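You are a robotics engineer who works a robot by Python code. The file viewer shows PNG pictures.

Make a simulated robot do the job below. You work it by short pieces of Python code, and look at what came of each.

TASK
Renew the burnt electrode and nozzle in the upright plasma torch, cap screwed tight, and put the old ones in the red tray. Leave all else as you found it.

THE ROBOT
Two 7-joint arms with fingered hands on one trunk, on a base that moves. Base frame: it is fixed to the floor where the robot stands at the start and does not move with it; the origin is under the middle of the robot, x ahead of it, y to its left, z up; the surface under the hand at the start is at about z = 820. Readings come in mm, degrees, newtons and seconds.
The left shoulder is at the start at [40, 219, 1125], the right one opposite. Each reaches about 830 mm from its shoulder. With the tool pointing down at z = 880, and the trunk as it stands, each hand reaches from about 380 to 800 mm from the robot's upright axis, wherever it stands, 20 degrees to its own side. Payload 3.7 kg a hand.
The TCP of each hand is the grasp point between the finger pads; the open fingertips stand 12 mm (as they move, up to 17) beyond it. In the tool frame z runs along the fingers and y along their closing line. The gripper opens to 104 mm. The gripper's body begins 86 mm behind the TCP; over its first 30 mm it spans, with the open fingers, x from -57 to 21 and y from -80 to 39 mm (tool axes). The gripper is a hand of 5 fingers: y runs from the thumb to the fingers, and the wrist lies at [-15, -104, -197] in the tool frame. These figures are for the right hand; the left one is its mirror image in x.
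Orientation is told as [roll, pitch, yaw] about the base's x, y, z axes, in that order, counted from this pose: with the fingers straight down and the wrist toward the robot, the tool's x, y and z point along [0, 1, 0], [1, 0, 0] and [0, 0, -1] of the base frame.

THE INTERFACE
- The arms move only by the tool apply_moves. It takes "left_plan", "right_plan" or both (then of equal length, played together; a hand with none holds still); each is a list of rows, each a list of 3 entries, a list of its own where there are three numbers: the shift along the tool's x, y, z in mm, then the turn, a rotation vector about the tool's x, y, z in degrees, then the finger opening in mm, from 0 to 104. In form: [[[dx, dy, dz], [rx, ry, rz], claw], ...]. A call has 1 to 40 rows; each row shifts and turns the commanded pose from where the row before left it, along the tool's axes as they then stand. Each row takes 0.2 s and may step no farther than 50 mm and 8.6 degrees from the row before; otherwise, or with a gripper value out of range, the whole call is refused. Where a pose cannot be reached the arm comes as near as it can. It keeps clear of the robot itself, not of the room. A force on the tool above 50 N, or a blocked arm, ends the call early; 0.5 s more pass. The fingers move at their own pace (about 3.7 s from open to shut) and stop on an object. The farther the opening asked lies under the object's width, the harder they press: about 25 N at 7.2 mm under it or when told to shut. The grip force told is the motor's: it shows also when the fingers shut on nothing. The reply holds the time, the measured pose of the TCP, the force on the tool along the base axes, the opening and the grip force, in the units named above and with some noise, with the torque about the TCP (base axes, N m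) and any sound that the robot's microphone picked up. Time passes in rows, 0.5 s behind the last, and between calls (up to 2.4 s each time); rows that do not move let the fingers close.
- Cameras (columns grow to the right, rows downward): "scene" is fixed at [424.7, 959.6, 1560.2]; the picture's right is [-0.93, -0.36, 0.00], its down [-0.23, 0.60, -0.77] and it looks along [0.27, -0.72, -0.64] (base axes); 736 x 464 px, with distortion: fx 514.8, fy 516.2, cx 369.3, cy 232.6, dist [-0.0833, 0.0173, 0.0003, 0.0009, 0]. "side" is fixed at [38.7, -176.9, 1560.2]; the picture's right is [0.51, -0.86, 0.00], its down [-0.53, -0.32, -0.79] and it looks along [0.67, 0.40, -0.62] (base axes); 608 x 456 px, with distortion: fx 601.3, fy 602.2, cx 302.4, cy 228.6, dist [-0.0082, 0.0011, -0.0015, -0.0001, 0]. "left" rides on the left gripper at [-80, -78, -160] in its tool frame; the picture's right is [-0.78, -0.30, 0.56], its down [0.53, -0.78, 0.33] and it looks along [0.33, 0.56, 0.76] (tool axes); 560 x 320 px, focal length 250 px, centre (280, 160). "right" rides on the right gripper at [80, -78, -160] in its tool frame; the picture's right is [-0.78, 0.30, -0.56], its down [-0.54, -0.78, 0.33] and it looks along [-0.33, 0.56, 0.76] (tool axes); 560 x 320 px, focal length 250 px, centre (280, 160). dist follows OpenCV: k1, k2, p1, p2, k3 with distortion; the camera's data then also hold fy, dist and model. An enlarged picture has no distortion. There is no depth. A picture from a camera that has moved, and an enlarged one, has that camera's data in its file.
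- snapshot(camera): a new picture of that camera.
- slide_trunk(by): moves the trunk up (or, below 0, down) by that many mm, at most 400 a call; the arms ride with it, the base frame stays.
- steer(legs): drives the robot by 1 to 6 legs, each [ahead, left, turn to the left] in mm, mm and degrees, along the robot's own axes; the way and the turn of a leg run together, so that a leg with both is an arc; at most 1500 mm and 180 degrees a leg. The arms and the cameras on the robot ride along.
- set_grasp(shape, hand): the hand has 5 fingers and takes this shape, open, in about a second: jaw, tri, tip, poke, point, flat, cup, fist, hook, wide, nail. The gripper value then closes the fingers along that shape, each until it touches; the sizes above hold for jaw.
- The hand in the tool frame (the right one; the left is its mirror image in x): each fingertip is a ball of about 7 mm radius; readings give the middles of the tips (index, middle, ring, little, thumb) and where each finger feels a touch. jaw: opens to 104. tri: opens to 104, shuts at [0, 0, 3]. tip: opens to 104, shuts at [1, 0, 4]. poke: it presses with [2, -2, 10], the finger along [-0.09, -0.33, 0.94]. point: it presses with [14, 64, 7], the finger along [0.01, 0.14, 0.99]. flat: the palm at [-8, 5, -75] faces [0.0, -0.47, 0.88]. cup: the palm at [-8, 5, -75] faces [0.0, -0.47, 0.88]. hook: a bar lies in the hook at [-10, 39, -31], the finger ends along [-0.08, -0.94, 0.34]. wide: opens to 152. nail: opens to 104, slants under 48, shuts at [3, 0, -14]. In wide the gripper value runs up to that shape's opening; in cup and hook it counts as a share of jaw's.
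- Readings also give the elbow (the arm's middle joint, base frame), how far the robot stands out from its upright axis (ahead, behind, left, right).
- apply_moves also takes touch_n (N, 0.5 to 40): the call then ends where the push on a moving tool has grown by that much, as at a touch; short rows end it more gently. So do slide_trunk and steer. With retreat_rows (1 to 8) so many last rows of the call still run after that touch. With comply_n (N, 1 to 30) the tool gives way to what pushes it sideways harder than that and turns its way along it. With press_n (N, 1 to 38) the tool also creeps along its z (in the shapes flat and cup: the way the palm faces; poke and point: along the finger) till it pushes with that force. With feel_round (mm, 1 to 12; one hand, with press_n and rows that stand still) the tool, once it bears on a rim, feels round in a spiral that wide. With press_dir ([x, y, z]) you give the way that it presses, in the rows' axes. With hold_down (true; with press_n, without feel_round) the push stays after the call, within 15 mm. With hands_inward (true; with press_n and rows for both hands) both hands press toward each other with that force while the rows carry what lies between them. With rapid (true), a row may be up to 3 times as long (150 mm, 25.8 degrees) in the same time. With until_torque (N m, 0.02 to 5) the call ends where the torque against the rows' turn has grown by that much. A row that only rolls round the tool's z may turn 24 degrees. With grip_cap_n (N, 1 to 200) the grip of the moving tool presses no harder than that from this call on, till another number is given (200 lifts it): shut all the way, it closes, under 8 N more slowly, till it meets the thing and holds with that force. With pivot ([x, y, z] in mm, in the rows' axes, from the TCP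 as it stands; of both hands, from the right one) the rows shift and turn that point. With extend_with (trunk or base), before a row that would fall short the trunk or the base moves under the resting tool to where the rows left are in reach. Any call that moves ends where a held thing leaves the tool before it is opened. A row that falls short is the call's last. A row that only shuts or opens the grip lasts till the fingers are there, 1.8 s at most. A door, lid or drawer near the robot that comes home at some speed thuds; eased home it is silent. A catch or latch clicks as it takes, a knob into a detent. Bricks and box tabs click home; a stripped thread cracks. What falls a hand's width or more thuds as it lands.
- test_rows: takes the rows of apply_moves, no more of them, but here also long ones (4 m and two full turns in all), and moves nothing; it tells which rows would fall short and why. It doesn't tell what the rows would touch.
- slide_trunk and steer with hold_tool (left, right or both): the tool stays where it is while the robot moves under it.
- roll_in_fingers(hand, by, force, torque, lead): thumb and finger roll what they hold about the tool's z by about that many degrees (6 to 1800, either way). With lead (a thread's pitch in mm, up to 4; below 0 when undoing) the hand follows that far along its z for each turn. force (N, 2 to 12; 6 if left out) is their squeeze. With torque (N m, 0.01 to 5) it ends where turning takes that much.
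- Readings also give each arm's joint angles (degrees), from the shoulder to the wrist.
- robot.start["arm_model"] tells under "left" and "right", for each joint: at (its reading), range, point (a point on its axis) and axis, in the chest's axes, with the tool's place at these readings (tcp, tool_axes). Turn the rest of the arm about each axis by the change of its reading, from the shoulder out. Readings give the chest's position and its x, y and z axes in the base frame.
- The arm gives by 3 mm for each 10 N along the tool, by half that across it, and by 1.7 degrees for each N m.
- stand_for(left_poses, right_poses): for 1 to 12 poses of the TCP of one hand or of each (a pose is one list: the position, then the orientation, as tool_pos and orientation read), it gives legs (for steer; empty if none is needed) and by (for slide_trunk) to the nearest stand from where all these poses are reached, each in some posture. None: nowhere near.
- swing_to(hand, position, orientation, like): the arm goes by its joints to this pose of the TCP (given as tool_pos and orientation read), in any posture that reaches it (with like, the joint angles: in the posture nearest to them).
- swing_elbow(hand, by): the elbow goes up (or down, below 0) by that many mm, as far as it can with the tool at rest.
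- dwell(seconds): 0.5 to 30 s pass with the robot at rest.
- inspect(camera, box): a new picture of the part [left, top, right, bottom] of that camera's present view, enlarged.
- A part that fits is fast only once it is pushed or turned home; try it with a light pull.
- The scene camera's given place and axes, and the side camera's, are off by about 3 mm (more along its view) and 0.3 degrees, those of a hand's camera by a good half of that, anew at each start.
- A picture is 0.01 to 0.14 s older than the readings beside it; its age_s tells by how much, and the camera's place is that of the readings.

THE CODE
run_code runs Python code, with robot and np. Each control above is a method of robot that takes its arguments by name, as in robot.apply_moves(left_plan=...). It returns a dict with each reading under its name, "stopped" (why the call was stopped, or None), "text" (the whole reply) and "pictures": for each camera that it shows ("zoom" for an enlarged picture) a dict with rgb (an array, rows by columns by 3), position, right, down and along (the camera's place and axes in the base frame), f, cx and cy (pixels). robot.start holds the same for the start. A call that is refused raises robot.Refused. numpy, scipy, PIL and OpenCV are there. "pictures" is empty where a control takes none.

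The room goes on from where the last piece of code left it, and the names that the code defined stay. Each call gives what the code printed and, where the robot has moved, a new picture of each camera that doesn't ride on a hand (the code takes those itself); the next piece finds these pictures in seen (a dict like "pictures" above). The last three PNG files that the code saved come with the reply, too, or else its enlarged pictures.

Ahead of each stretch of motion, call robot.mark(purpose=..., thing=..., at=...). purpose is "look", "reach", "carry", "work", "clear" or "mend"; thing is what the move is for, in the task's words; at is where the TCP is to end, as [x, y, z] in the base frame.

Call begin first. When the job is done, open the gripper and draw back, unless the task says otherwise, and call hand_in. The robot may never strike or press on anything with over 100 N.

Request:
begin()

```text
The code runs in /workdir/runs/start0.
time: 0.0
left_tool_pos: [505.9, 311.8, 1142.4]
left_orientation: [0.1, 0.1, 0.0]
left_wrist_force: [-0.3, -0.1, -0.3]
left_torque: [-0.03, 0.01, 0.0]
left_finger_gap: 103.5
left_grip_force: 0.0
left_shape: jaw
left_fingertips: [[-5.8, 58.1, 2.5], [11.0, 59.1, 3.9], [28.1, 59.5, -0.1], [43.8, 57.3, -18.9], [-0.6, -58.7, 2.0]]
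left_joint angles: [87.8, 52.4, -42.7, 97.5, 68.4, -106.1, 32.3]
left_elbow: [244.1, 460.1, 1132.8]
right_tool_pos: [413.7, -102.5, 1133.3]
right_orientation: [0.1, 0.1, 0.0]
right_wrist_force: [-0.8, -0.4, -0.7]
right_torque: [0.02, 0.02, 0.03]
right_finger_gap: 103.7
right_grip_force: 0.1
right_shape: jaw
right_fingertips: [[5.4, 57.8, 3.0], [-11.1, 59.2, 4.0], [-28.2, 59.0, 0.0], [-43.5, 57.2, -18.8], [-0.4, -59.1, 2.3]]
right_joint angles: [110.4, 36.1, -69.6, 117.2, -97.4, 105.2, -102.3]
right_elbow: [286.3, -392.6, 1225.4]
trunk travel left (down, up): [-362.0, 109.0]
robot x, y, heading: [-0.6, 0.2, -0.1]
stands out: [582.0, 367.0, 541.0, 461.0]
chest position: [2.5, 0.5, 1125.2]
chest axes: [[1.0, 0.0, -0.0019], [0.0, 1.0, -0.0008], [0.0019, 0.0008, 1.0]]
at 0 s; pictures: scene, side
```

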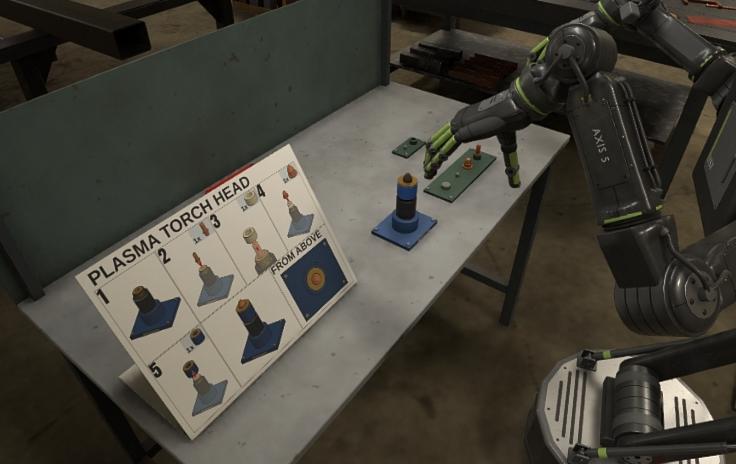

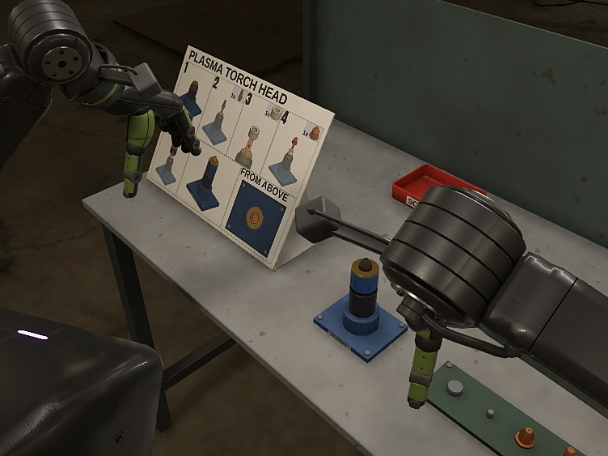

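```python
from PIL import Image
def sv(p,name,scale=1):
    im=Image.fromarray(np.asarray(p['rgb']).astype(np.uint8))
    if scale!=1: im=im.resize((int(im.width*scale),int(im.height*scale)),Image.LANCZOS)
    im.save(name)
r=robot.inspect(camera='scene',box=[70,140,370,440]); sv(r['pictures']['zoom'],'a.png')
print(r['text']); print({k:(v if k!='rgb' else v.shape) for k,v in r['pictures']['zoom'].items()})
r=robot.inspect(camera='scene',box=[360,120,520,260]); sv(r['pictures']['zoom'],'b.png')
r=robot.inspect(camera='side',box=[140,40,340,270]); sv(r['pictures']['zoom'],'c.png')
print(robot.start.keys())
```

```text
1.48 times; it has an f, cx and cy of its own
{'position': array([ 424.7,  959.6, 1560.2]), 'right': array([-0.934 , -0.3574,  0.    ]), 'down': array([-0.2294,  0.5994, -0.7669]), 'along': array([ 0.2741, -0.7162, -0.6418]), 'f': 762.6, 'cx': 585.3, 'cy': 141.3, 'age_s': 0.105, 'rgb': (461, 736, 3)}
dict_keys(['stopped', 'text', 'time', 'left_tool_pos', 'left_orientation', 'left_wrist_force', 'left_torque', 'left_finger_gap', 'left_grip_force', 'left_shape', 'left_fingertips', 'left_joint angles', 'left_elbow', 'right_tool_pos', 'right_orientation', 'right_wrist_force', 'right_torque', 'right_finger_gap', 'right_grip_force', 'right_shape', 'right_fingertips', 'right_joint angles', 'right_elbow', 'trunk travel left (down, up)', 'robot x, y, heading', 'stands out', 'chest position', 'chest axes', 'pictures', 'arm_model'])
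at 0 s; pictures: a.png, b.png, c.png
```

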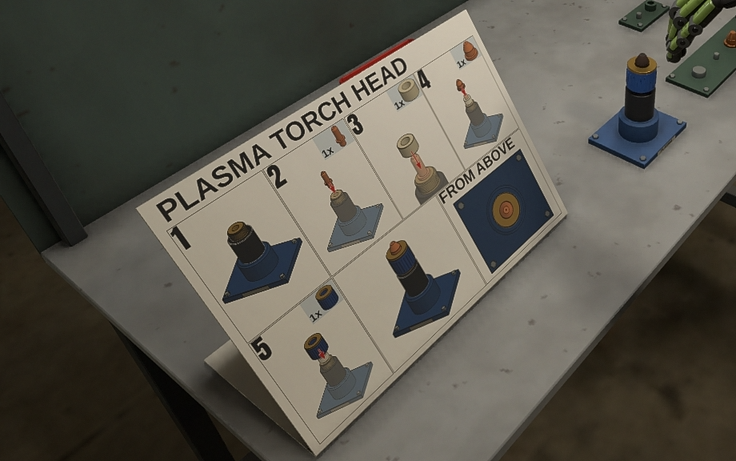

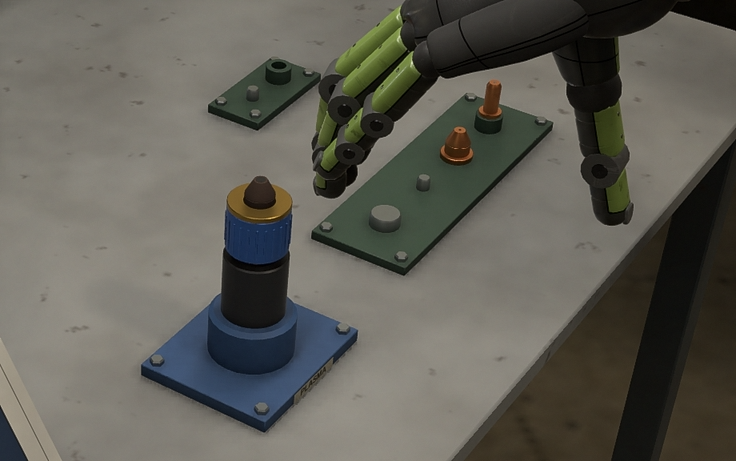

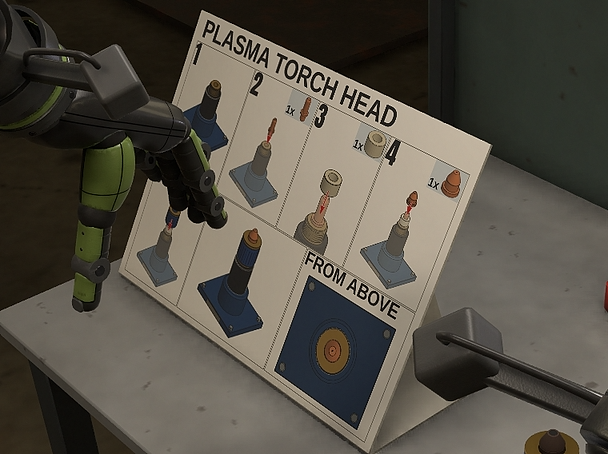

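```python
r=robot.inspect(camera='scene',box=[175,170,305,310]); sv(r['pictures']['zoom'],'a.png',1.5)
r=robot.inspect(camera='side',box=[210,70,330,190]); sv(r['pictures']['zoom'],'b.png',1.5)
r=robot.snapshot(camera='right'); sv(r['pictures']['right'],'c.png',2); R0=r['pictures']['right']
print({k:(v if k!='rgb' else v.shape) for k,v in R0.items()})
print(robot.start['arm_model'])
print({k:(v if k!='rgb' else v.shape) for k,v in robot.start['pictures']['scene'].items()})
```

```text
{'position': array([ 335.5,  -22.3, 1293.4]), 'right': array([ 0.2964, -0.7766,  0.5558]), 'down': array([-0.7779, -0.534 , -0.3313]), 'along': array([ 0.5541, -0.3341, -0.7625]), 'f': 250.0, 'cx': 280.0, 'cy': 160.0, 'age_s': 0.112, 'rgb': (320, 560, 3)}
{'left': {'at': [87.77, 52.42, -42.72, 97.51, 68.45, -106.08, 32.34], 'range': [[-66.0, 170.0], [-23.0, 147.0], [-147.0, 147.0], [2.0, 144.0], [-164.0, 164.0], [-115.0, 115.0], [-172.0, 172.0]], 'point': [[37.8, 149.7, 0.8], [37.8, 218.2, 0.8], [95.8, 293.7, -1.2], [242.4, 461.3, 8.2], [301.0, 427.8, 76.2], [396.5, 325.4, 217.7], [429.7, 325.4, 173.9]], 'axis': [[0.0, -1.0, -0.0008], [0.0369, -0.0008, 0.9993], [-0.6095, -0.7925, 0.0219], [0.5567, -0.4475, -0.6998], [-0.4799, 0.5144, -0.7107], [-0.4261, -0.8448, -0.3237], [-0.604, -0.0007, 0.797]], 'slides': [False, False, False, False, False, False, False], 'tcp': [501.5, 310.5, 20.7], 'tool_axes': [[-0.0002, 1.0, 0.0007], [1.0, 0.0002, 0.0027], [0.0027, 0.0007, -1.0]]}, 'right': {'at': [110.43, 36.08, -69.63, 117.19, -97.45, 105.18, -102.27], 'range': [[-66.0, 170.0], [-23.0, 147.0], [-147.0, 147.0], [2.0, 144.0], [-164.0, 164.0], [-115.0, 115.0], [-172.0, 172.0]], 'point': [[37.8, -151.5, 0.5], [37.8, -220.0, 0.5], [109.8, -276.1, 27.4], [285.8, -391.8, 100.7], [303.4, -307.0, 141.7], [304.5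, -119.3, 208.1], [337.7, -119.3, 164.3]], 'axis': [[0.0, -1.0, -0.0008], [0.3508, 0.0007, -0.9364], [0.7568, -0.5892, 0.2831], [-0.5209, -0.282, 0.8057], [0.0055, 0.9427, 0.3335], [-0.7789, 0.2132, -0.5898], [0.6038, 0.0007, -0.7971]], 'slides': [False, False, False, False, False, False, False], 'tcp': [409.4, -104.1, 11.2], 'tool_axes': [[0.0, 1.0, 0.0009], [1.0, 0.0, 0.0025], [0.0025, 0.0009, -1.0]]}}
{'position': array([ 424.7,  959.6, 1560.2]), 'right': array([-0.934 , -0.3574,  0.    ]), 'down': array([-0.2294,  0.5994, -0.7669]), 'along': array([ 0.2741, -0.7162, -0.6418]), 'f': 514.8, 'cx': 369.3, 'cy': 232.6, 'fy': 516.2, 'dist': array([-0.0833,  0.0173,  0.0003,  0.0009,  0.    ]), 'model': 'radial', 'age_s': 0.105, 'rgb': (464, 736, 3)}
at 0 s; pictures: a.png, b.png, c.png
```

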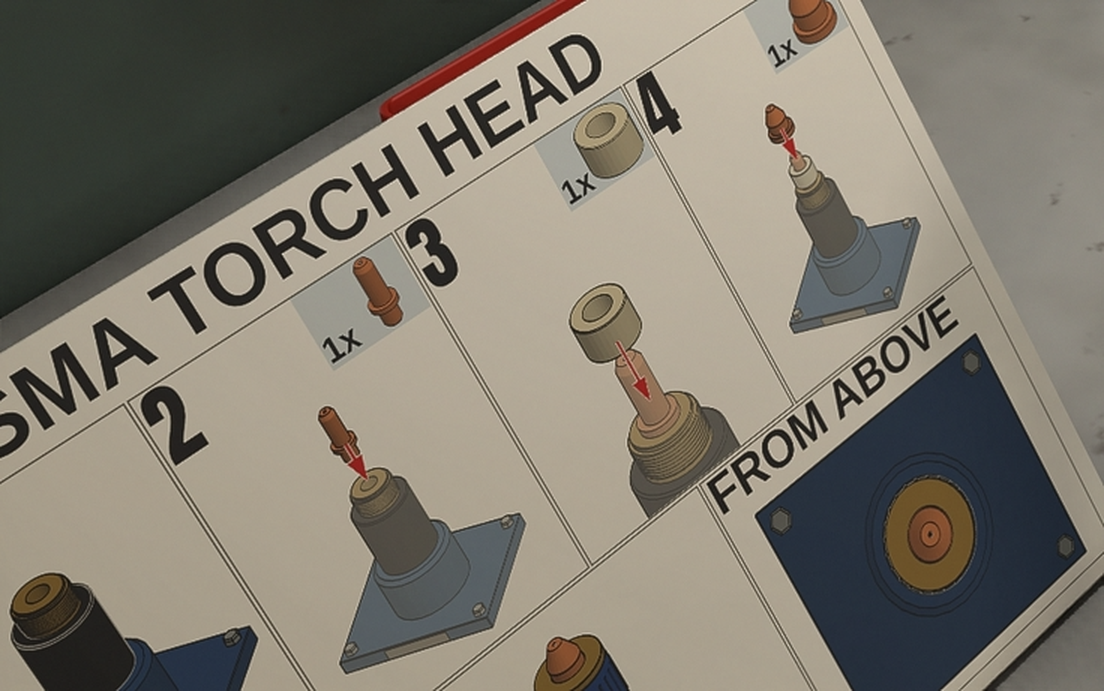

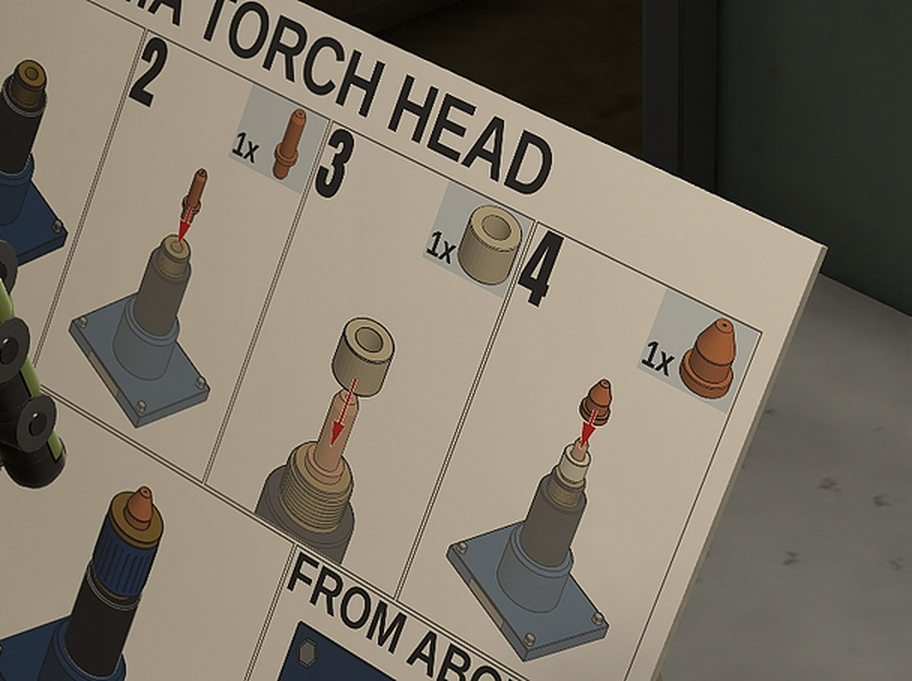

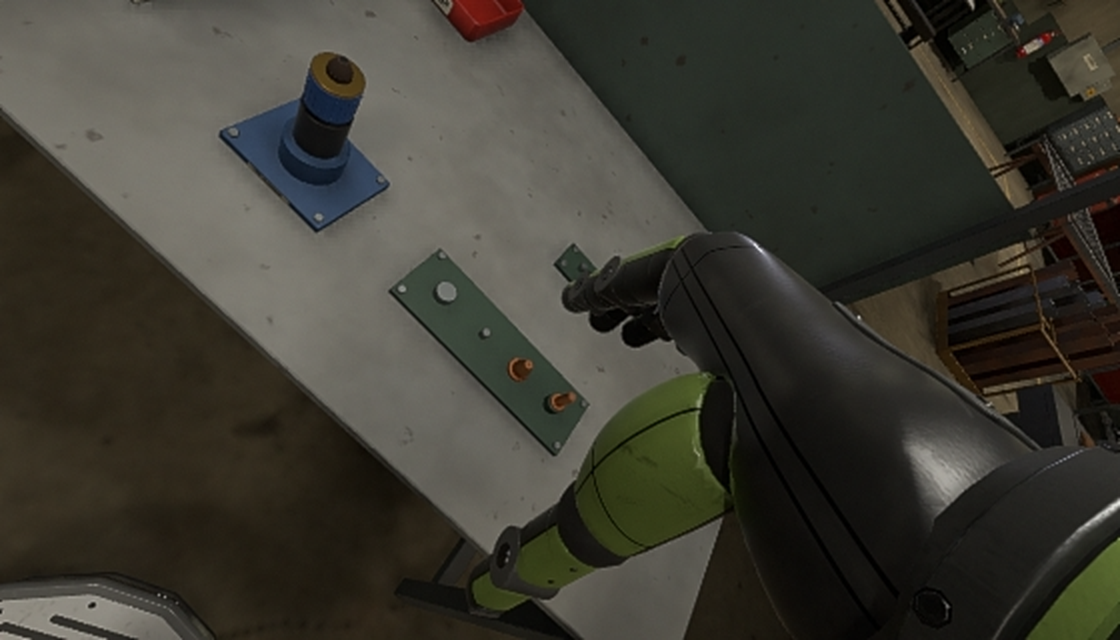

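```python
import cv2
Z={}
def zoom(cam,box,name,scale=1.5,key=None):
    r=robot.inspect(camera=cam,box=box); p=r['pictures']['zoom']; Z[key or name]=p
    if name: sv(p,name+'.png',scale)
    p['scale']=scale
    return p
def ray(p,u,v):
    if 'dist' in p and p['dist'] is not None:
        K=np.array([[p['f'],0,p['cx']],[0,p.get('fy',p['f']),p['cy']],[0,0,1]])
        x,y=cv2.undistortPoints(np.array([[[u,v]]],float),K,np.array(p['dist']))[0,0]
    else: x,y=(u-p['cx'])/p['f'],(v-p['cy'])/p['f']
    d=x*np.array(p['right'])+y*np.array(p['down'])+np.array(p['along'])
    return np.array(p['position'],float),d/np.linalg.norm(d)
def onz(p,u,v,z):
    o,d=ray(p,u,v); return o+d*(z-o[2])/d[2]
def tri(rs):
    A=np.zeros((3,3));b=np.zeros(3)
    for o,d in rs:
        M=np.eye(3)-np.outer(d,d);A+=M;b+=M@o
    x=np.linalg.solve(A,b)
    return x,[round(float(np.linalg.norm(np.cross(x-o,d))),2) for o,d in rs]
def proj(p,X):
    X=np.asarray(X,float)-p['position']
    z=X@p['along']
    return np.stack([p['cx']+p['f']*(X@p['right'])/z,p['cy']+p['f']*(X@p['down'])/z],-1)
zoom('scene',[360,165,460,255],'s_torch',1.5)
zoom('side',[305,250,415,370],'d_torch',1.5)
zoom('right',[100,15,210,120],'r_torch',2)
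for k,p in Z.items(): print(k,p['rgb'].shape,p['f'],p['cx'],p['cy'])
```

```text
s_torch (461, 736, 3) 2632.6 159.0 346.1
d_torch (454, 608, 3) 2275.4 85.6 -80.9
r_torch (320, 560, 3) 761.8 661.0 441.9
at 0 s; pictures: s_torch.png, d_torch.png, r_torch.png
```

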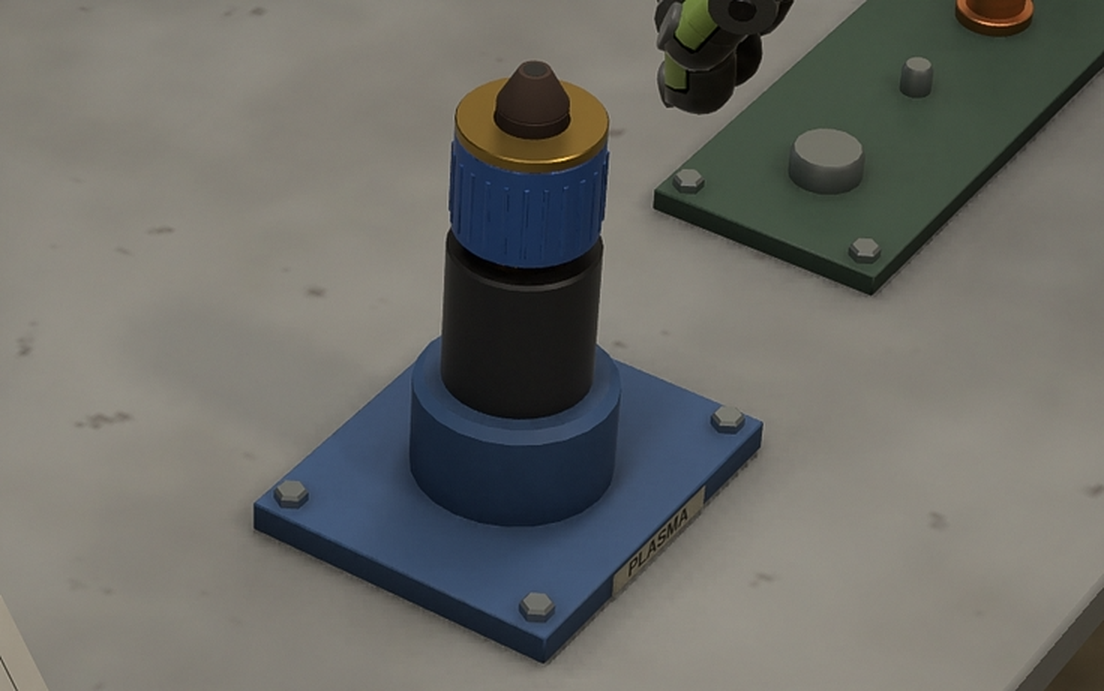

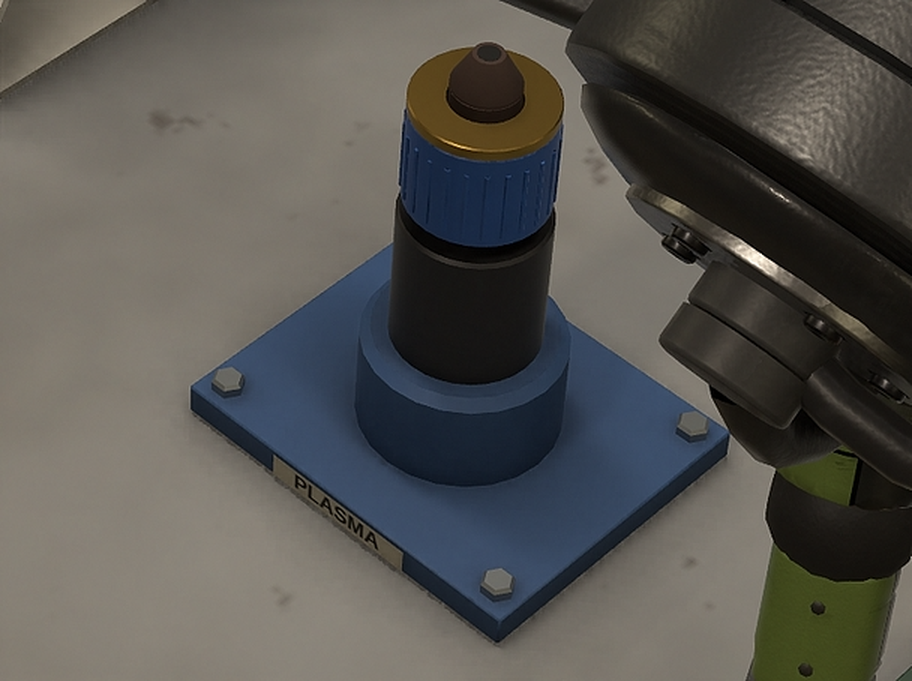

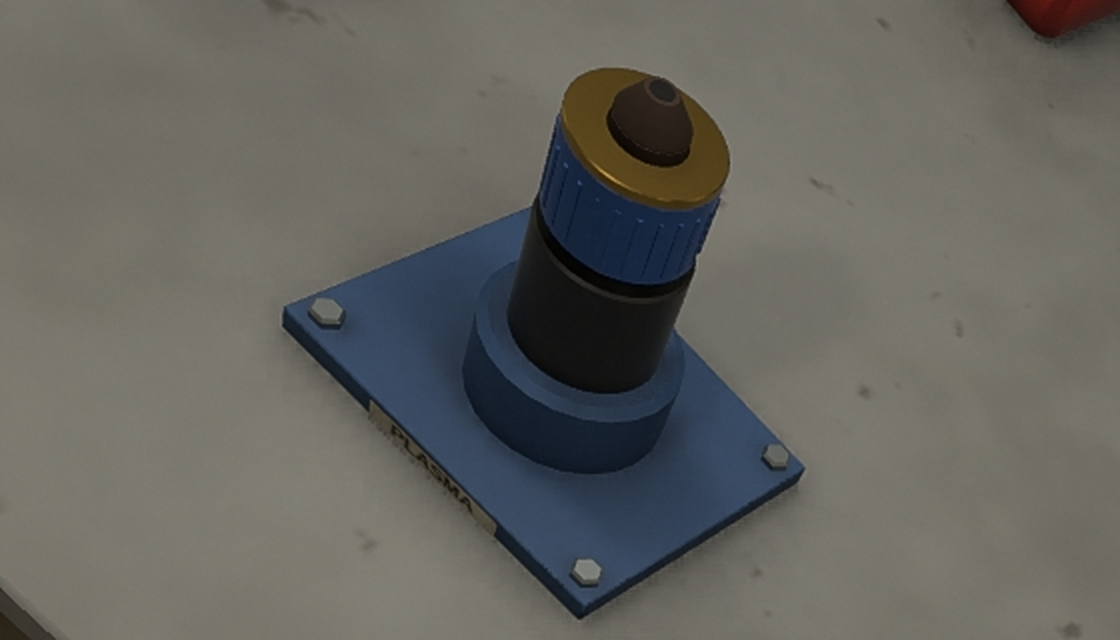

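```python
zoom('scene',[385,128,505,208],'s_pl',1.5)
zoom('side',[420,350,600,456],'d_pl',2)
zoom('right',[185,115,305,235],'r_pl',2)
for k,p in Z.items(): print(k,p['rgb'].shape,p['f'],p['cx'],p['cy'])
```

```text
s_torch (461, 736, 3) 2632.6 159.0 346.1
d_torch (454, 608, 3) 2275.4 85.6 -80.9
r_torch (320, 560, 3) 761.8 661.0 441.9
s_pl (461, 736, 3) 2941.0 -67.9 601.0
d_pl (454, 608, 3) 2018.0 -395.2 -316.9
r_pl (320, 560, 3) 666.6 373.3 120.0
at 0 s; pictures: s_pl.png, d_pl.png, r_pl.png
```

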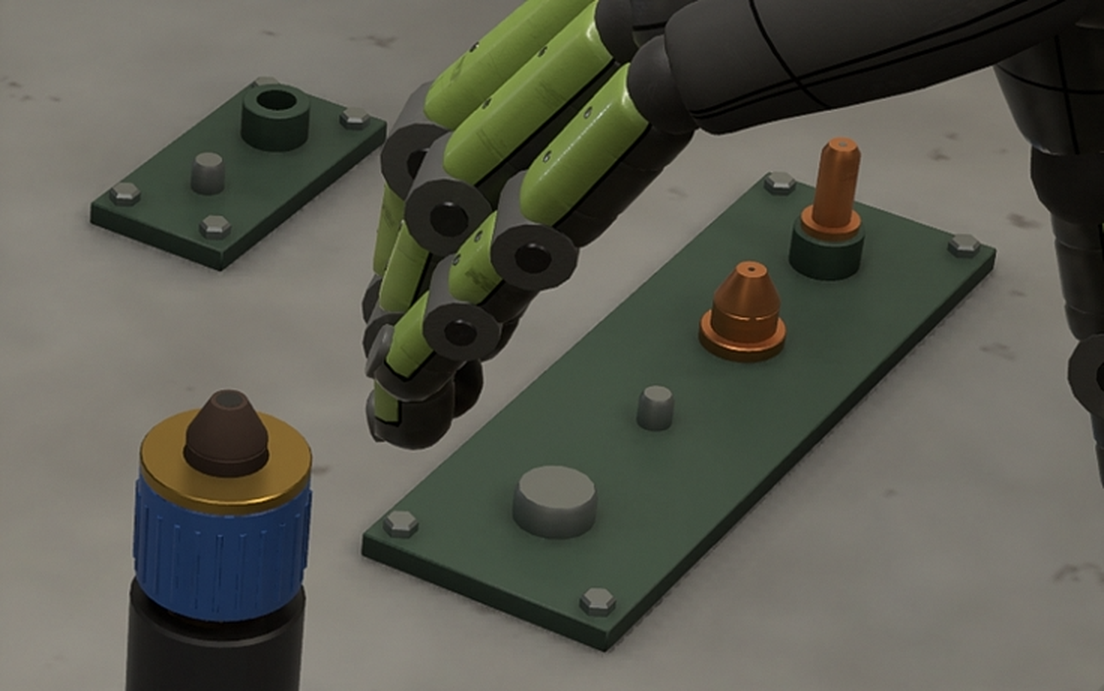

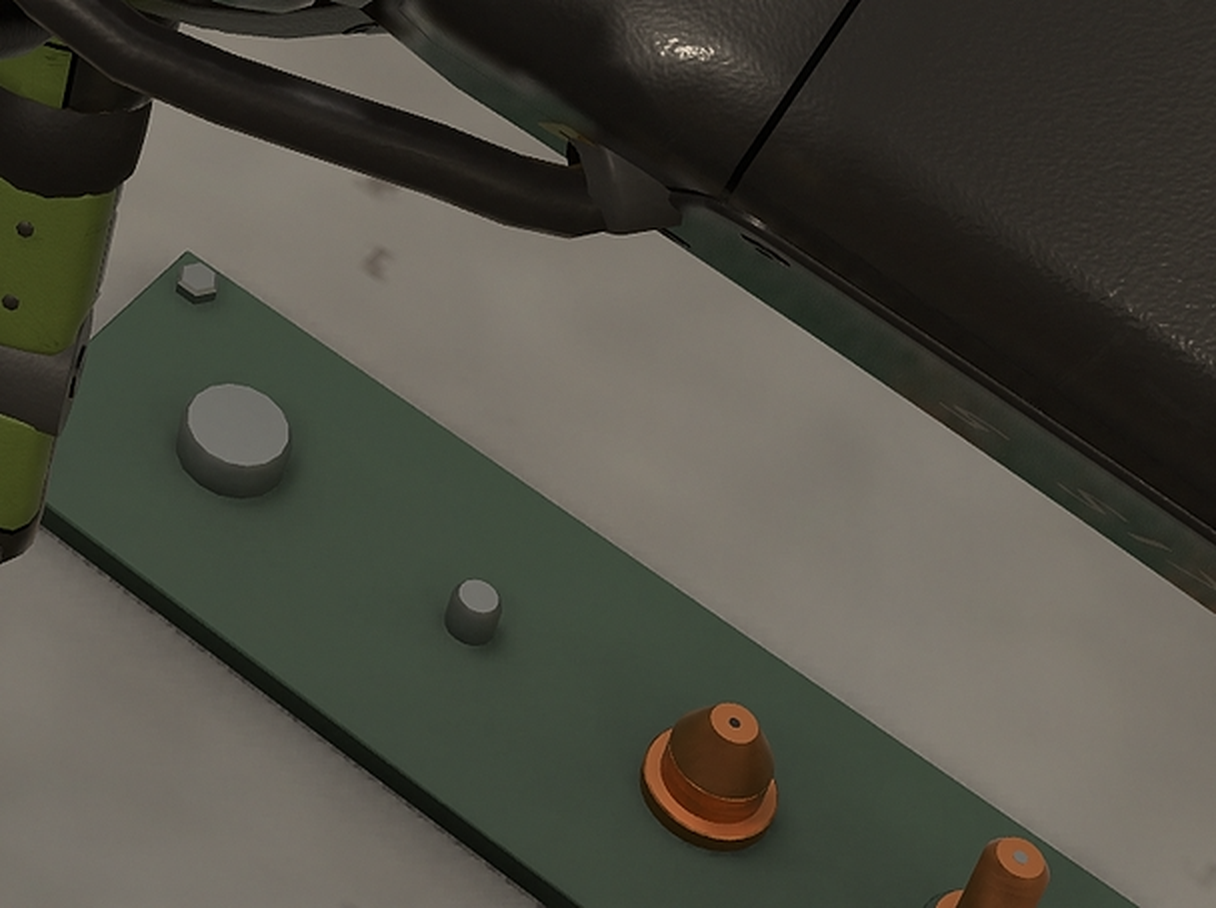

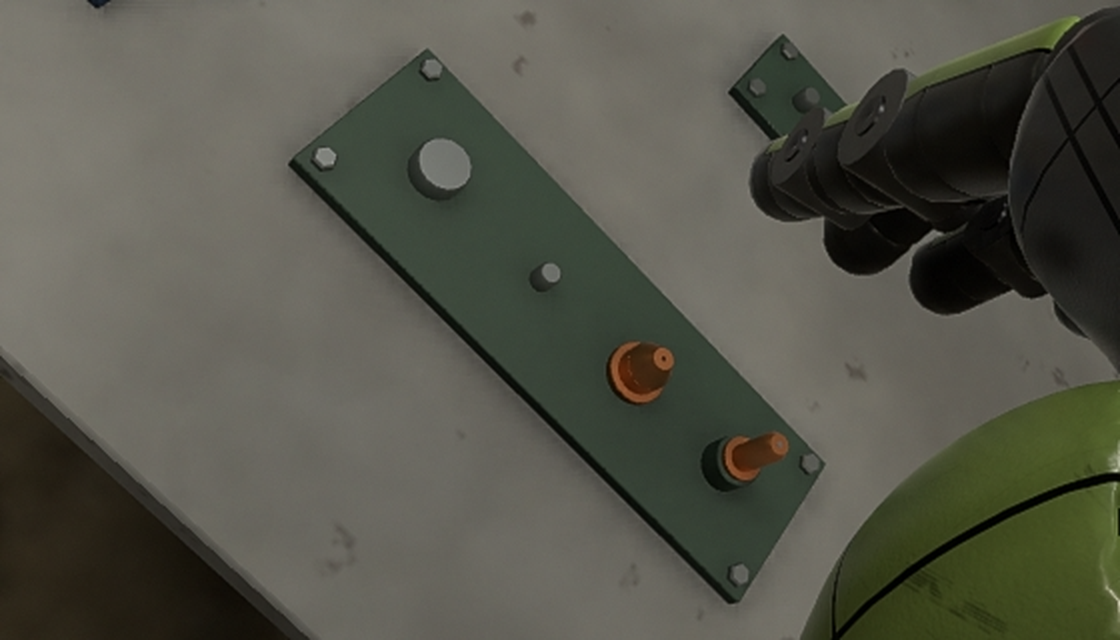

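```python
np.set_printoptions(precision=2,suppress=True)
def zr(k,u,v):
    p=Z[k]; s=p['scale']; return ray(p,(u+0.5)/s-0.5,(v+0.5)/s-0.5)
obs={
'noz_top':[('s_torch',535,69),('d_torch',489,52),('r_torch',662,90)],
'bA':[('s_torch',537,603),('d_torch',228,378),('r_torch',326,310)],
'bB':[('s_torch',728,415),('d_torch',497,580),('r_torch',587,571)],
'bC':[('d_torch',692,422),('r_torch',776,454)],
'capPeg':[('s_pl',555,487),('d_pl',238,425),('r_pl',445,164)],
'ringPeg':[('s_pl',656,394),('d_pl',479,596),('r_pl',551,273)],
'newnoz':[('s_pl',751,269),('d_pl',734,722),('r_pl',663,358)],
'newel':[('s_pl',842,144),('d_pl',1020,857),('r_pl',778,443)],
'pA':[('s_pl',400,520),('d_pl',197,277),('r_pl',431,68)],
'pB':[('s_pl',598,598),('r_pl',325,157)],
'pC':[('s_pl',780,180),('r_pl',811,462)],
'pD':[('s_pl',964,242),('r_pl',740,573)],
'sp':[('s_pl',208,159),('r_pl',812,95)],
'captop':[('s_torch',532,119),('d_torch',485,99),('r_torch',646,135)],
}
for k,o in obs.items(): print(k,*tri([zr(*a) for a in o]))
zoom('side',[380,140,510,230],'d_tray',1.5)
r=robot.snapshot(camera='left'); sv(r['pictures']['left'],'c.png',2); L0=r['pictures']['left']
```

```text
noz_top [669.79  90.34 964.69] [2.16, 2.01, 3.87]
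bA [642.34 152.03 831.56] [2.32, 2.37, 4.52]
bB [614.71  51.23 831.85] [2.64, 2.47, 4.79]
bC [673.95  24.55 856.24] [2.27, 2.27]
capPeg [620.82 -88.63 835.72] [3.01, 2.23, 4.82]
ringPeg [ 604.94 -146.67  835.81] [3.03, 2.33, 4.97]
newnoz [ 590.14 -199.45  851.69] [3.01, 2.04, 4.69]
newel [ 575.68 -252.41  868.77] [3.13, 1.76, 4.58]
pA [660.18 -65.74 829.1 ] [2.95, 2.37, 4.99]
pB [597.93 -50.91 827.02] [3.36, 3.36]
pC [ 599.22 -296.43  825.49] [3.57, 3.57]
pD [ 536.68 -278.97  826.35] [3.53, 3.53]
sp [ 772.05 -231.57  831.71] [3.89, 3.89]
captop [669.56  90.42 948.24] [2.47, 1.95, 4.17]
at 0 s; pictures: d_tray.png, c.png
```

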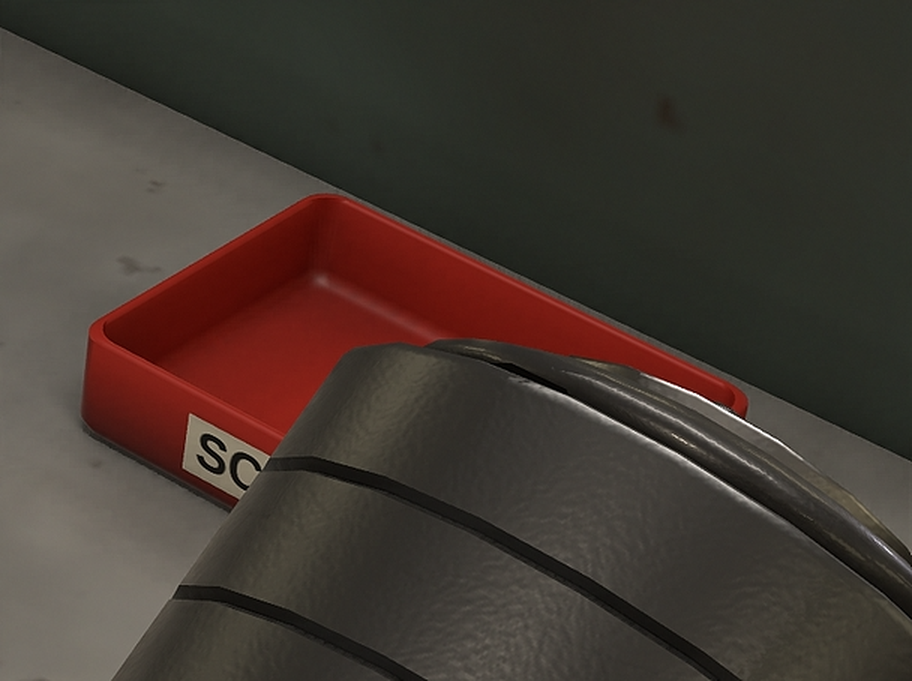

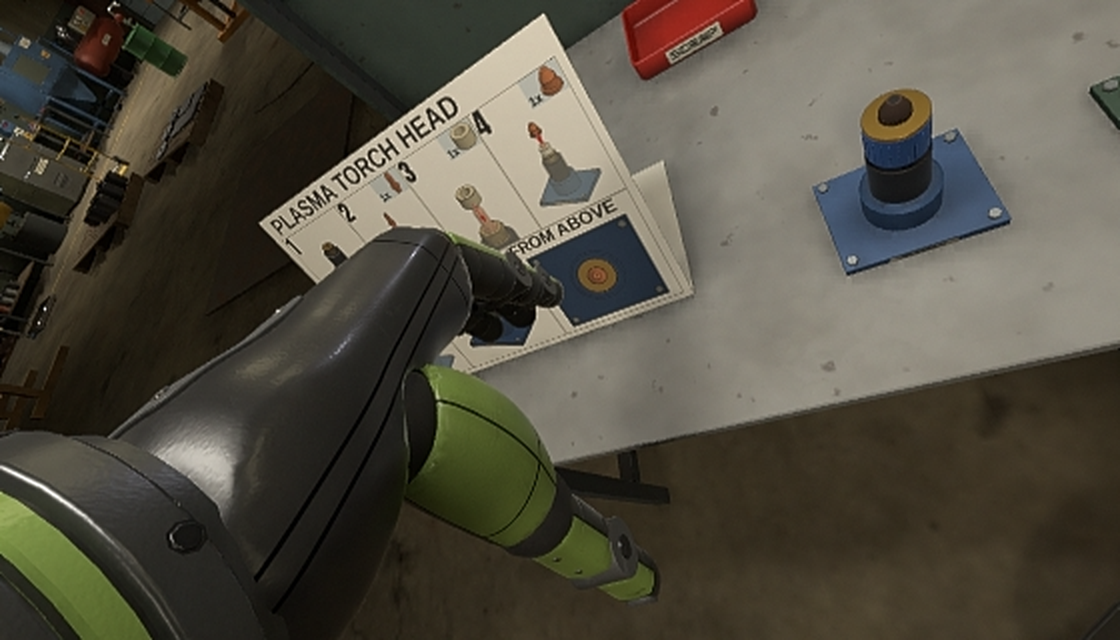

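```python
zoom('left',[395,35,520,145],'l_torch',2)
zoom('left',[290,0,400,60],'l_tray',2)
zoom('right',[190,0,290,50],'r_tray',2)
S=robot.start['pictures']['scene']; D=robot.start['pictures']['side']
print('edge',onz(S,570,137,820),onz(S,300,455,820),onz(D,83,200,820),onz(D,360,450,820))
print('back',onz(S,388,85,820),onz(S,18,305,820))
print('card',onz(S,357,282,820),onz(S,192,440,820),onz(D,273,270,820),onz(S,120,376,820))
print('cardtop',tri([ray(S,290,144),ray(D,335,113)]),tri([ray(S,75,275),ray(D,189,45)]))
```

```text
edge [ 347.08 -483.7   820.  ] [653.05 653.33 820.  ] [688.57 754.92 820.  ] [468.25 -10.4  820.  ]
back [ 962.89 -626.24  820.  ] [1313.64  591.95  820.  ]
card [708.75 286.67 820.  ] [818.58 693.95 820.  ] [711.71 289.64 820.  ] [1004.    643.56  820.  ]
cardtop (array([ 852.03,  247.27, 1085.66]), [0.39, 0.39]) (array([ 964.66,  653.98, 1084.97]), [0.8, 0.8])
at 0 s; pictures: l_torch.png, l_tray.png, r_tray.png
```

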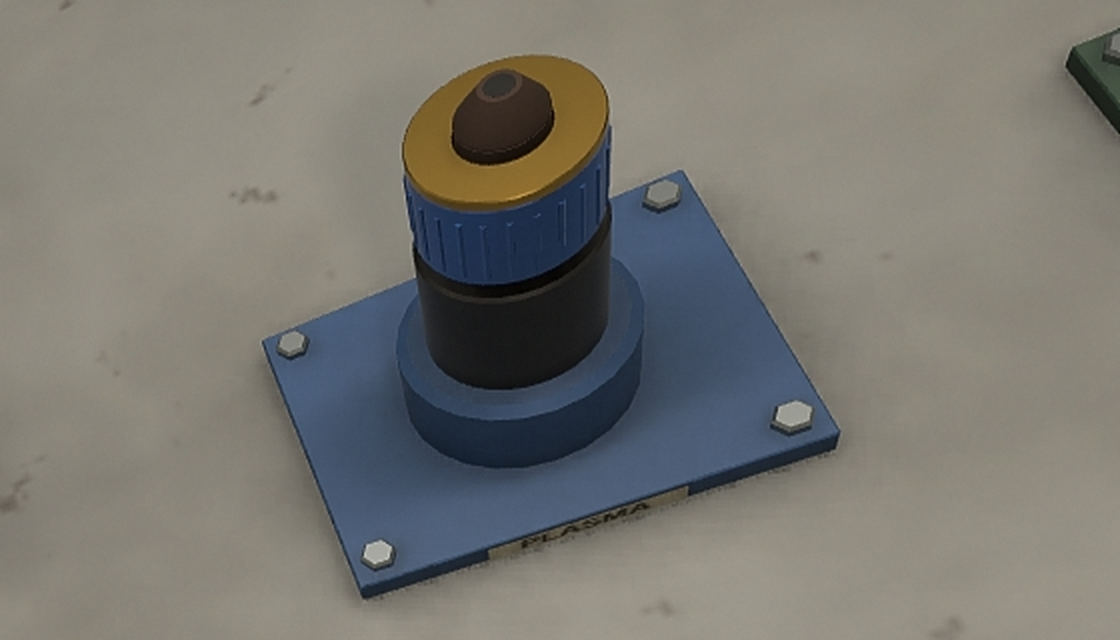

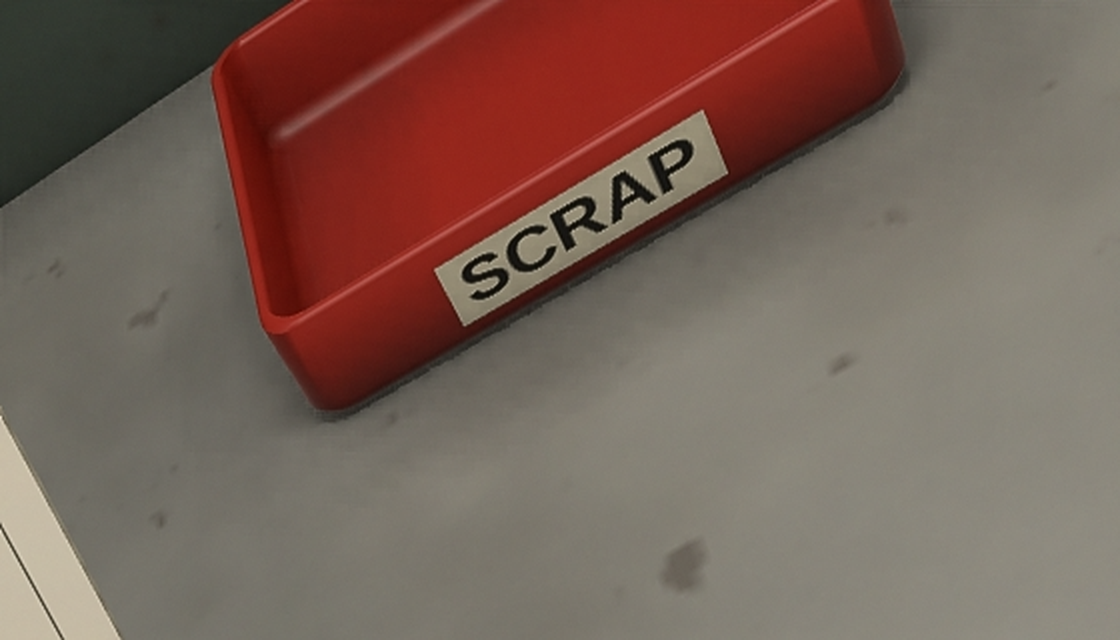

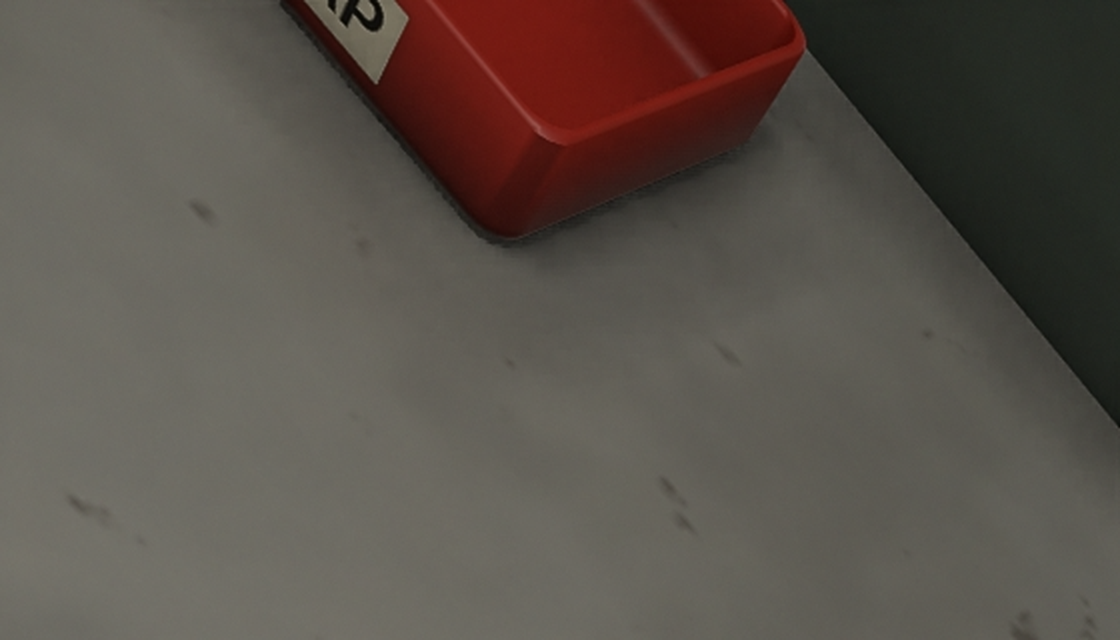

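```python
from scipy.optimize import least_squares
from scipy.spatial.transform import Rotation as Rot
obs['noz_top'].append(('l_torch',499,85)); obs['captop'].append(('l_torch',506,128))
obs['bA'].append(('l_torch',378,552)); obs['bB'].append(('l_torch',793,414)); obs['bC'].append(('l_torch',661,192))
obs['bD']=[('l_torch',292,342),('s_torch',291,490)]
obs['lab1']=[('l_tray',435,268),('d_tray',189,414)]
obs['lab2']=[('l_tray',464,326),('d_tray',183,468)]
obs['lab3']=[('l_tray',703,110),('r_tray',409,19)]
obs['lab4']=[('l_tray',728,174),('r_tray',377,84)]
for k in Z: Z[k]['cam']={'s':'scene','d':'side','r':'right','l':'left'}[k[0]]
CAMS=['scene','side','right','left']
corr={c:np.zeros(6) for c in CAMS}
def fix(p,c=None):
    c=corr[p['cam']] if c is None else c
    R=np.stack([p['right'],p['down'],p['along']],1)
    U,_,Vt=np.linalg.svd(R);R=U@Vt
    q=dict(p); q['position']=np.array(p['position'])+R@c[:3]
    R2=R@Rot.from_rotvec(np.radians(c[3:])).as_matrix()
    q['right'],q['down'],q['along']=R2.T
    return q
def zr(k,u,v):
    p=fix(Z[k]); s=p['scale']; return ray(p,(u+0.5)/s-0.5,(v+0.5)/s-0.5)
def BA(obs,priors={},verbose=True):
    names=list(obs)
    X0=[tri([zr(*a) for a in obs[n]])[0] if len(obs[n])>1 else np.array(priors[n][0],float) for n in names]
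    sig={'scene':[2.5,2.5,4,.25,.25,.25],'side':[2.5,2.5,4,.25,.25,.25],'right':[1.5,1.5,2.4,.15,.15,.15],'left':[1.5,1.5,2.4,.15,.15,.15]}
    def res(x):
        C={c:x[6*i:6*i+6] for i,c in enumerate(CAMS)}
        X=x[24:].reshape(-1,3); r=[]
        for c in CAMS: r+=list(C[c]/np.array(sig[c]))
        F={}
        for n,Xn in zip(names,X):
            for k,u,v in obs[n]:
                if k not in F: F[k]=fix(Z[k],C[Z[k]['cam']])
                p=F[k]; s=p['scale']
                dist=(Xn-p['position'])@p['along']
                r+=list((proj(p,Xn)-[(u+.5)/s-.5,(v+.5)/s-.5])*dist/p['f']/0.35)
            if n in priors: r+=list((Xn-priors[n][0])/priors[n][1])
        return np.array(r)
    s=least_squares(res,np.r_[np.concatenate([corr[c] for c in CAMS]),np.ravel(X0)])
    for i,c in enumerate(CAMS): corr[c]=s.x[6*i:6*i+6]
    P={n:x for n,x in zip(names,s.x[24:].reshape(-1,3))}
    if verbose:
        print(corr,s.cost)
        for n in names: print(n,P[n],tri([zr(*a) for a in obs[n]])[1] if len(obs[n])>1 else '')
    return P
P=BA(obs)
def zz(k,u,v,z):
    o,d=zr(k,u,v); return o+d*(z-o[2])/d[2]
print('tray',tri([zr('d_tray',93,328),zr('l_tray',272,328)]),tri([zr('d_tray',325,195),zr('l_tray',222,55)]))
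for a in [('r_tray',555,143),('r_tray',803,40),('d_tray',745,392)]: print(zz(*a,850))
```

```text
{'scene': array([ 1.39, -0.15,  2.87, -0.13,  0.09,  0.  ]), 'side': array([ 0.06,  2.74, -4.73, -0.11,  0.06, -0.02]), 'right': array([ 0.24, -1.03,  1.84,  0.06,  0.18,  0.06]), 'left': array([-1.13,  0.28, -0.39, -0.18,  0.06,  0.05])} 11.169472244567363
noz_top [668.91  88.48 962.58] [0.12, 0.1, 0.36, 0.36]
bA [641.83 150.09 828.96] [0.11, 0.16, 0.13, 0.05]
bB [614.41  49.19 828.81] [0.06, 0.16, 0.26, 0.18]
bC [696.47  27.14 828.23] [0.12, 0.15, 0.2]
capPeg [620.6  -91.21 832.3 ] [0.16, 0.14, 0.11]
ringPeg [ 604.84 -149.58  832.02] [0.09, 0.18, 0.25]
newnoz [ 590.14 -202.74  847.62] [0.04, 0.0, 0.04]
newel [ 575.77 -256.18  864.42] [0.1, 0.14, 0.2]
pA [659.88 -68.23 825.98] [0.1, 0.16, 0.26]
pB [597.64 -51.52 826.09] [0.12, 0.12]
pC [ 598.54 -296.36  824.74] [0.13, 0.13]
pD [ 536.36 -279.41  824.96] [0.06, 0.06]
sp [ 770.44 -231.25  831.84] [0.09, 0.09]
captop [668.49  88.27 946.32] [0.27, 0.04, 0.21, 0.4]
bD [723.36 128.03 828.8 ] [0.03, 0.03]
lab1 [1022.49  158.62  840.68] [0.22, 0.22]
lab2 [1024.06  158.88  819.48] [0.1, 0.1]
lab3 [1002.96   90.92  840.69] [0.07, 0.07]
lab4 [1002.84   91.09  820.75] [0.14, 0.14]
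tray (array([1040.51,  198.5 ,  846.42]), [0.33, 0.33]) (array([1146.03,  166.01,  848.1 ]), [0.47, 0.47])
[990.49  47.7  850.  ]
[1099.16   18.36  850.  ]
[1104.15   18.19  850.  ]
at 0 s; pictures: none, as the robot has not moved
```

```python
from PIL import ImageDraw
def zoom(cam,box,name,scale=1.5,key=None):
    r=robot.inspect(camera=cam,box=[float(b) for b in box]); p=r['pictures']['zoom']; Z[key or name]=p
    p['scale']=scale; p['cam']=cam
    if name: sv(p,name+'.png',scale)
    return p
def overlay(k,lines,name,col=(0,255,255)):
    p=fix(Z[k]); s=p['scale']
    im=Image.fromarray(p['rgb'].astype(np.uint8)); im=im.resize((int(im.width*s),int(im.height*s)),Image.LANCZOS)
    d=ImageDraw.Draw(im)
    for L in lines:
        uv=(proj(p,np.array(L))+.5)*s-.5
        if len(uv)>10:
            for u,v in uv: d.point((round(u),round(v)),fill=col)
        else: d.line([tuple(a) for a in uv],fill=col)
    im.save(name+'.png')
def circ(c,r,z=None,n=72):
    a=np.linspace(0,2*np.pi,n); return np.stack([c[0]+r*np.cos(a),c[1]+r*np.sin(a),np.full(n,c[2] if z is None else z)],1)
zoom('scene',[400,0,736,464],None,key='s_body')
overlay('s_body',[[[x,-200,800],[x,200,800]] for x in (100,150,200,250)]+[circ([0,0,0],330,300,200)],'a')
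print(tri([ray(S,537,400),ray(R0,60,295)]))
def around(cam,X,name,mag=6,scale=1.5,key=None):
    p=robot.snapshot(camera=cam)['pictures'][cam]; p['cam']=cam; q=fix(p)
    uv=proj(q,X); h,w=p['rgb'].shape[:2]
    if p.get('dist') is not None:
        xy=(uv-[p['cx'],p['cy']])/p['f']; r2=xy@xy; uv=xy*(1+p['dist'][0]*r2+p['dist'][1]*r2*r2)*p['f']+[p['cx'],p['cy']]
    a,b=w/mag/2,h/mag/2
    u=np.clip(uv[0],a,w-a); v=np.clip(uv[1],b,h-b)
    return zoom(cam,[u-a,v-b,u+a,v+b],name,scale,key)
around('scene',(P['newnoz']+P['newel'])/2-[0,0,12],'s_new',10)
around('side',P['newnoz']-[0,0,12],'d_new',10)
```

```text
(array([252.06,  21.96, 243.36]), [9.6, 9.6])
at 0 s; pictures: a.png, s_new.png, d_new.png
```

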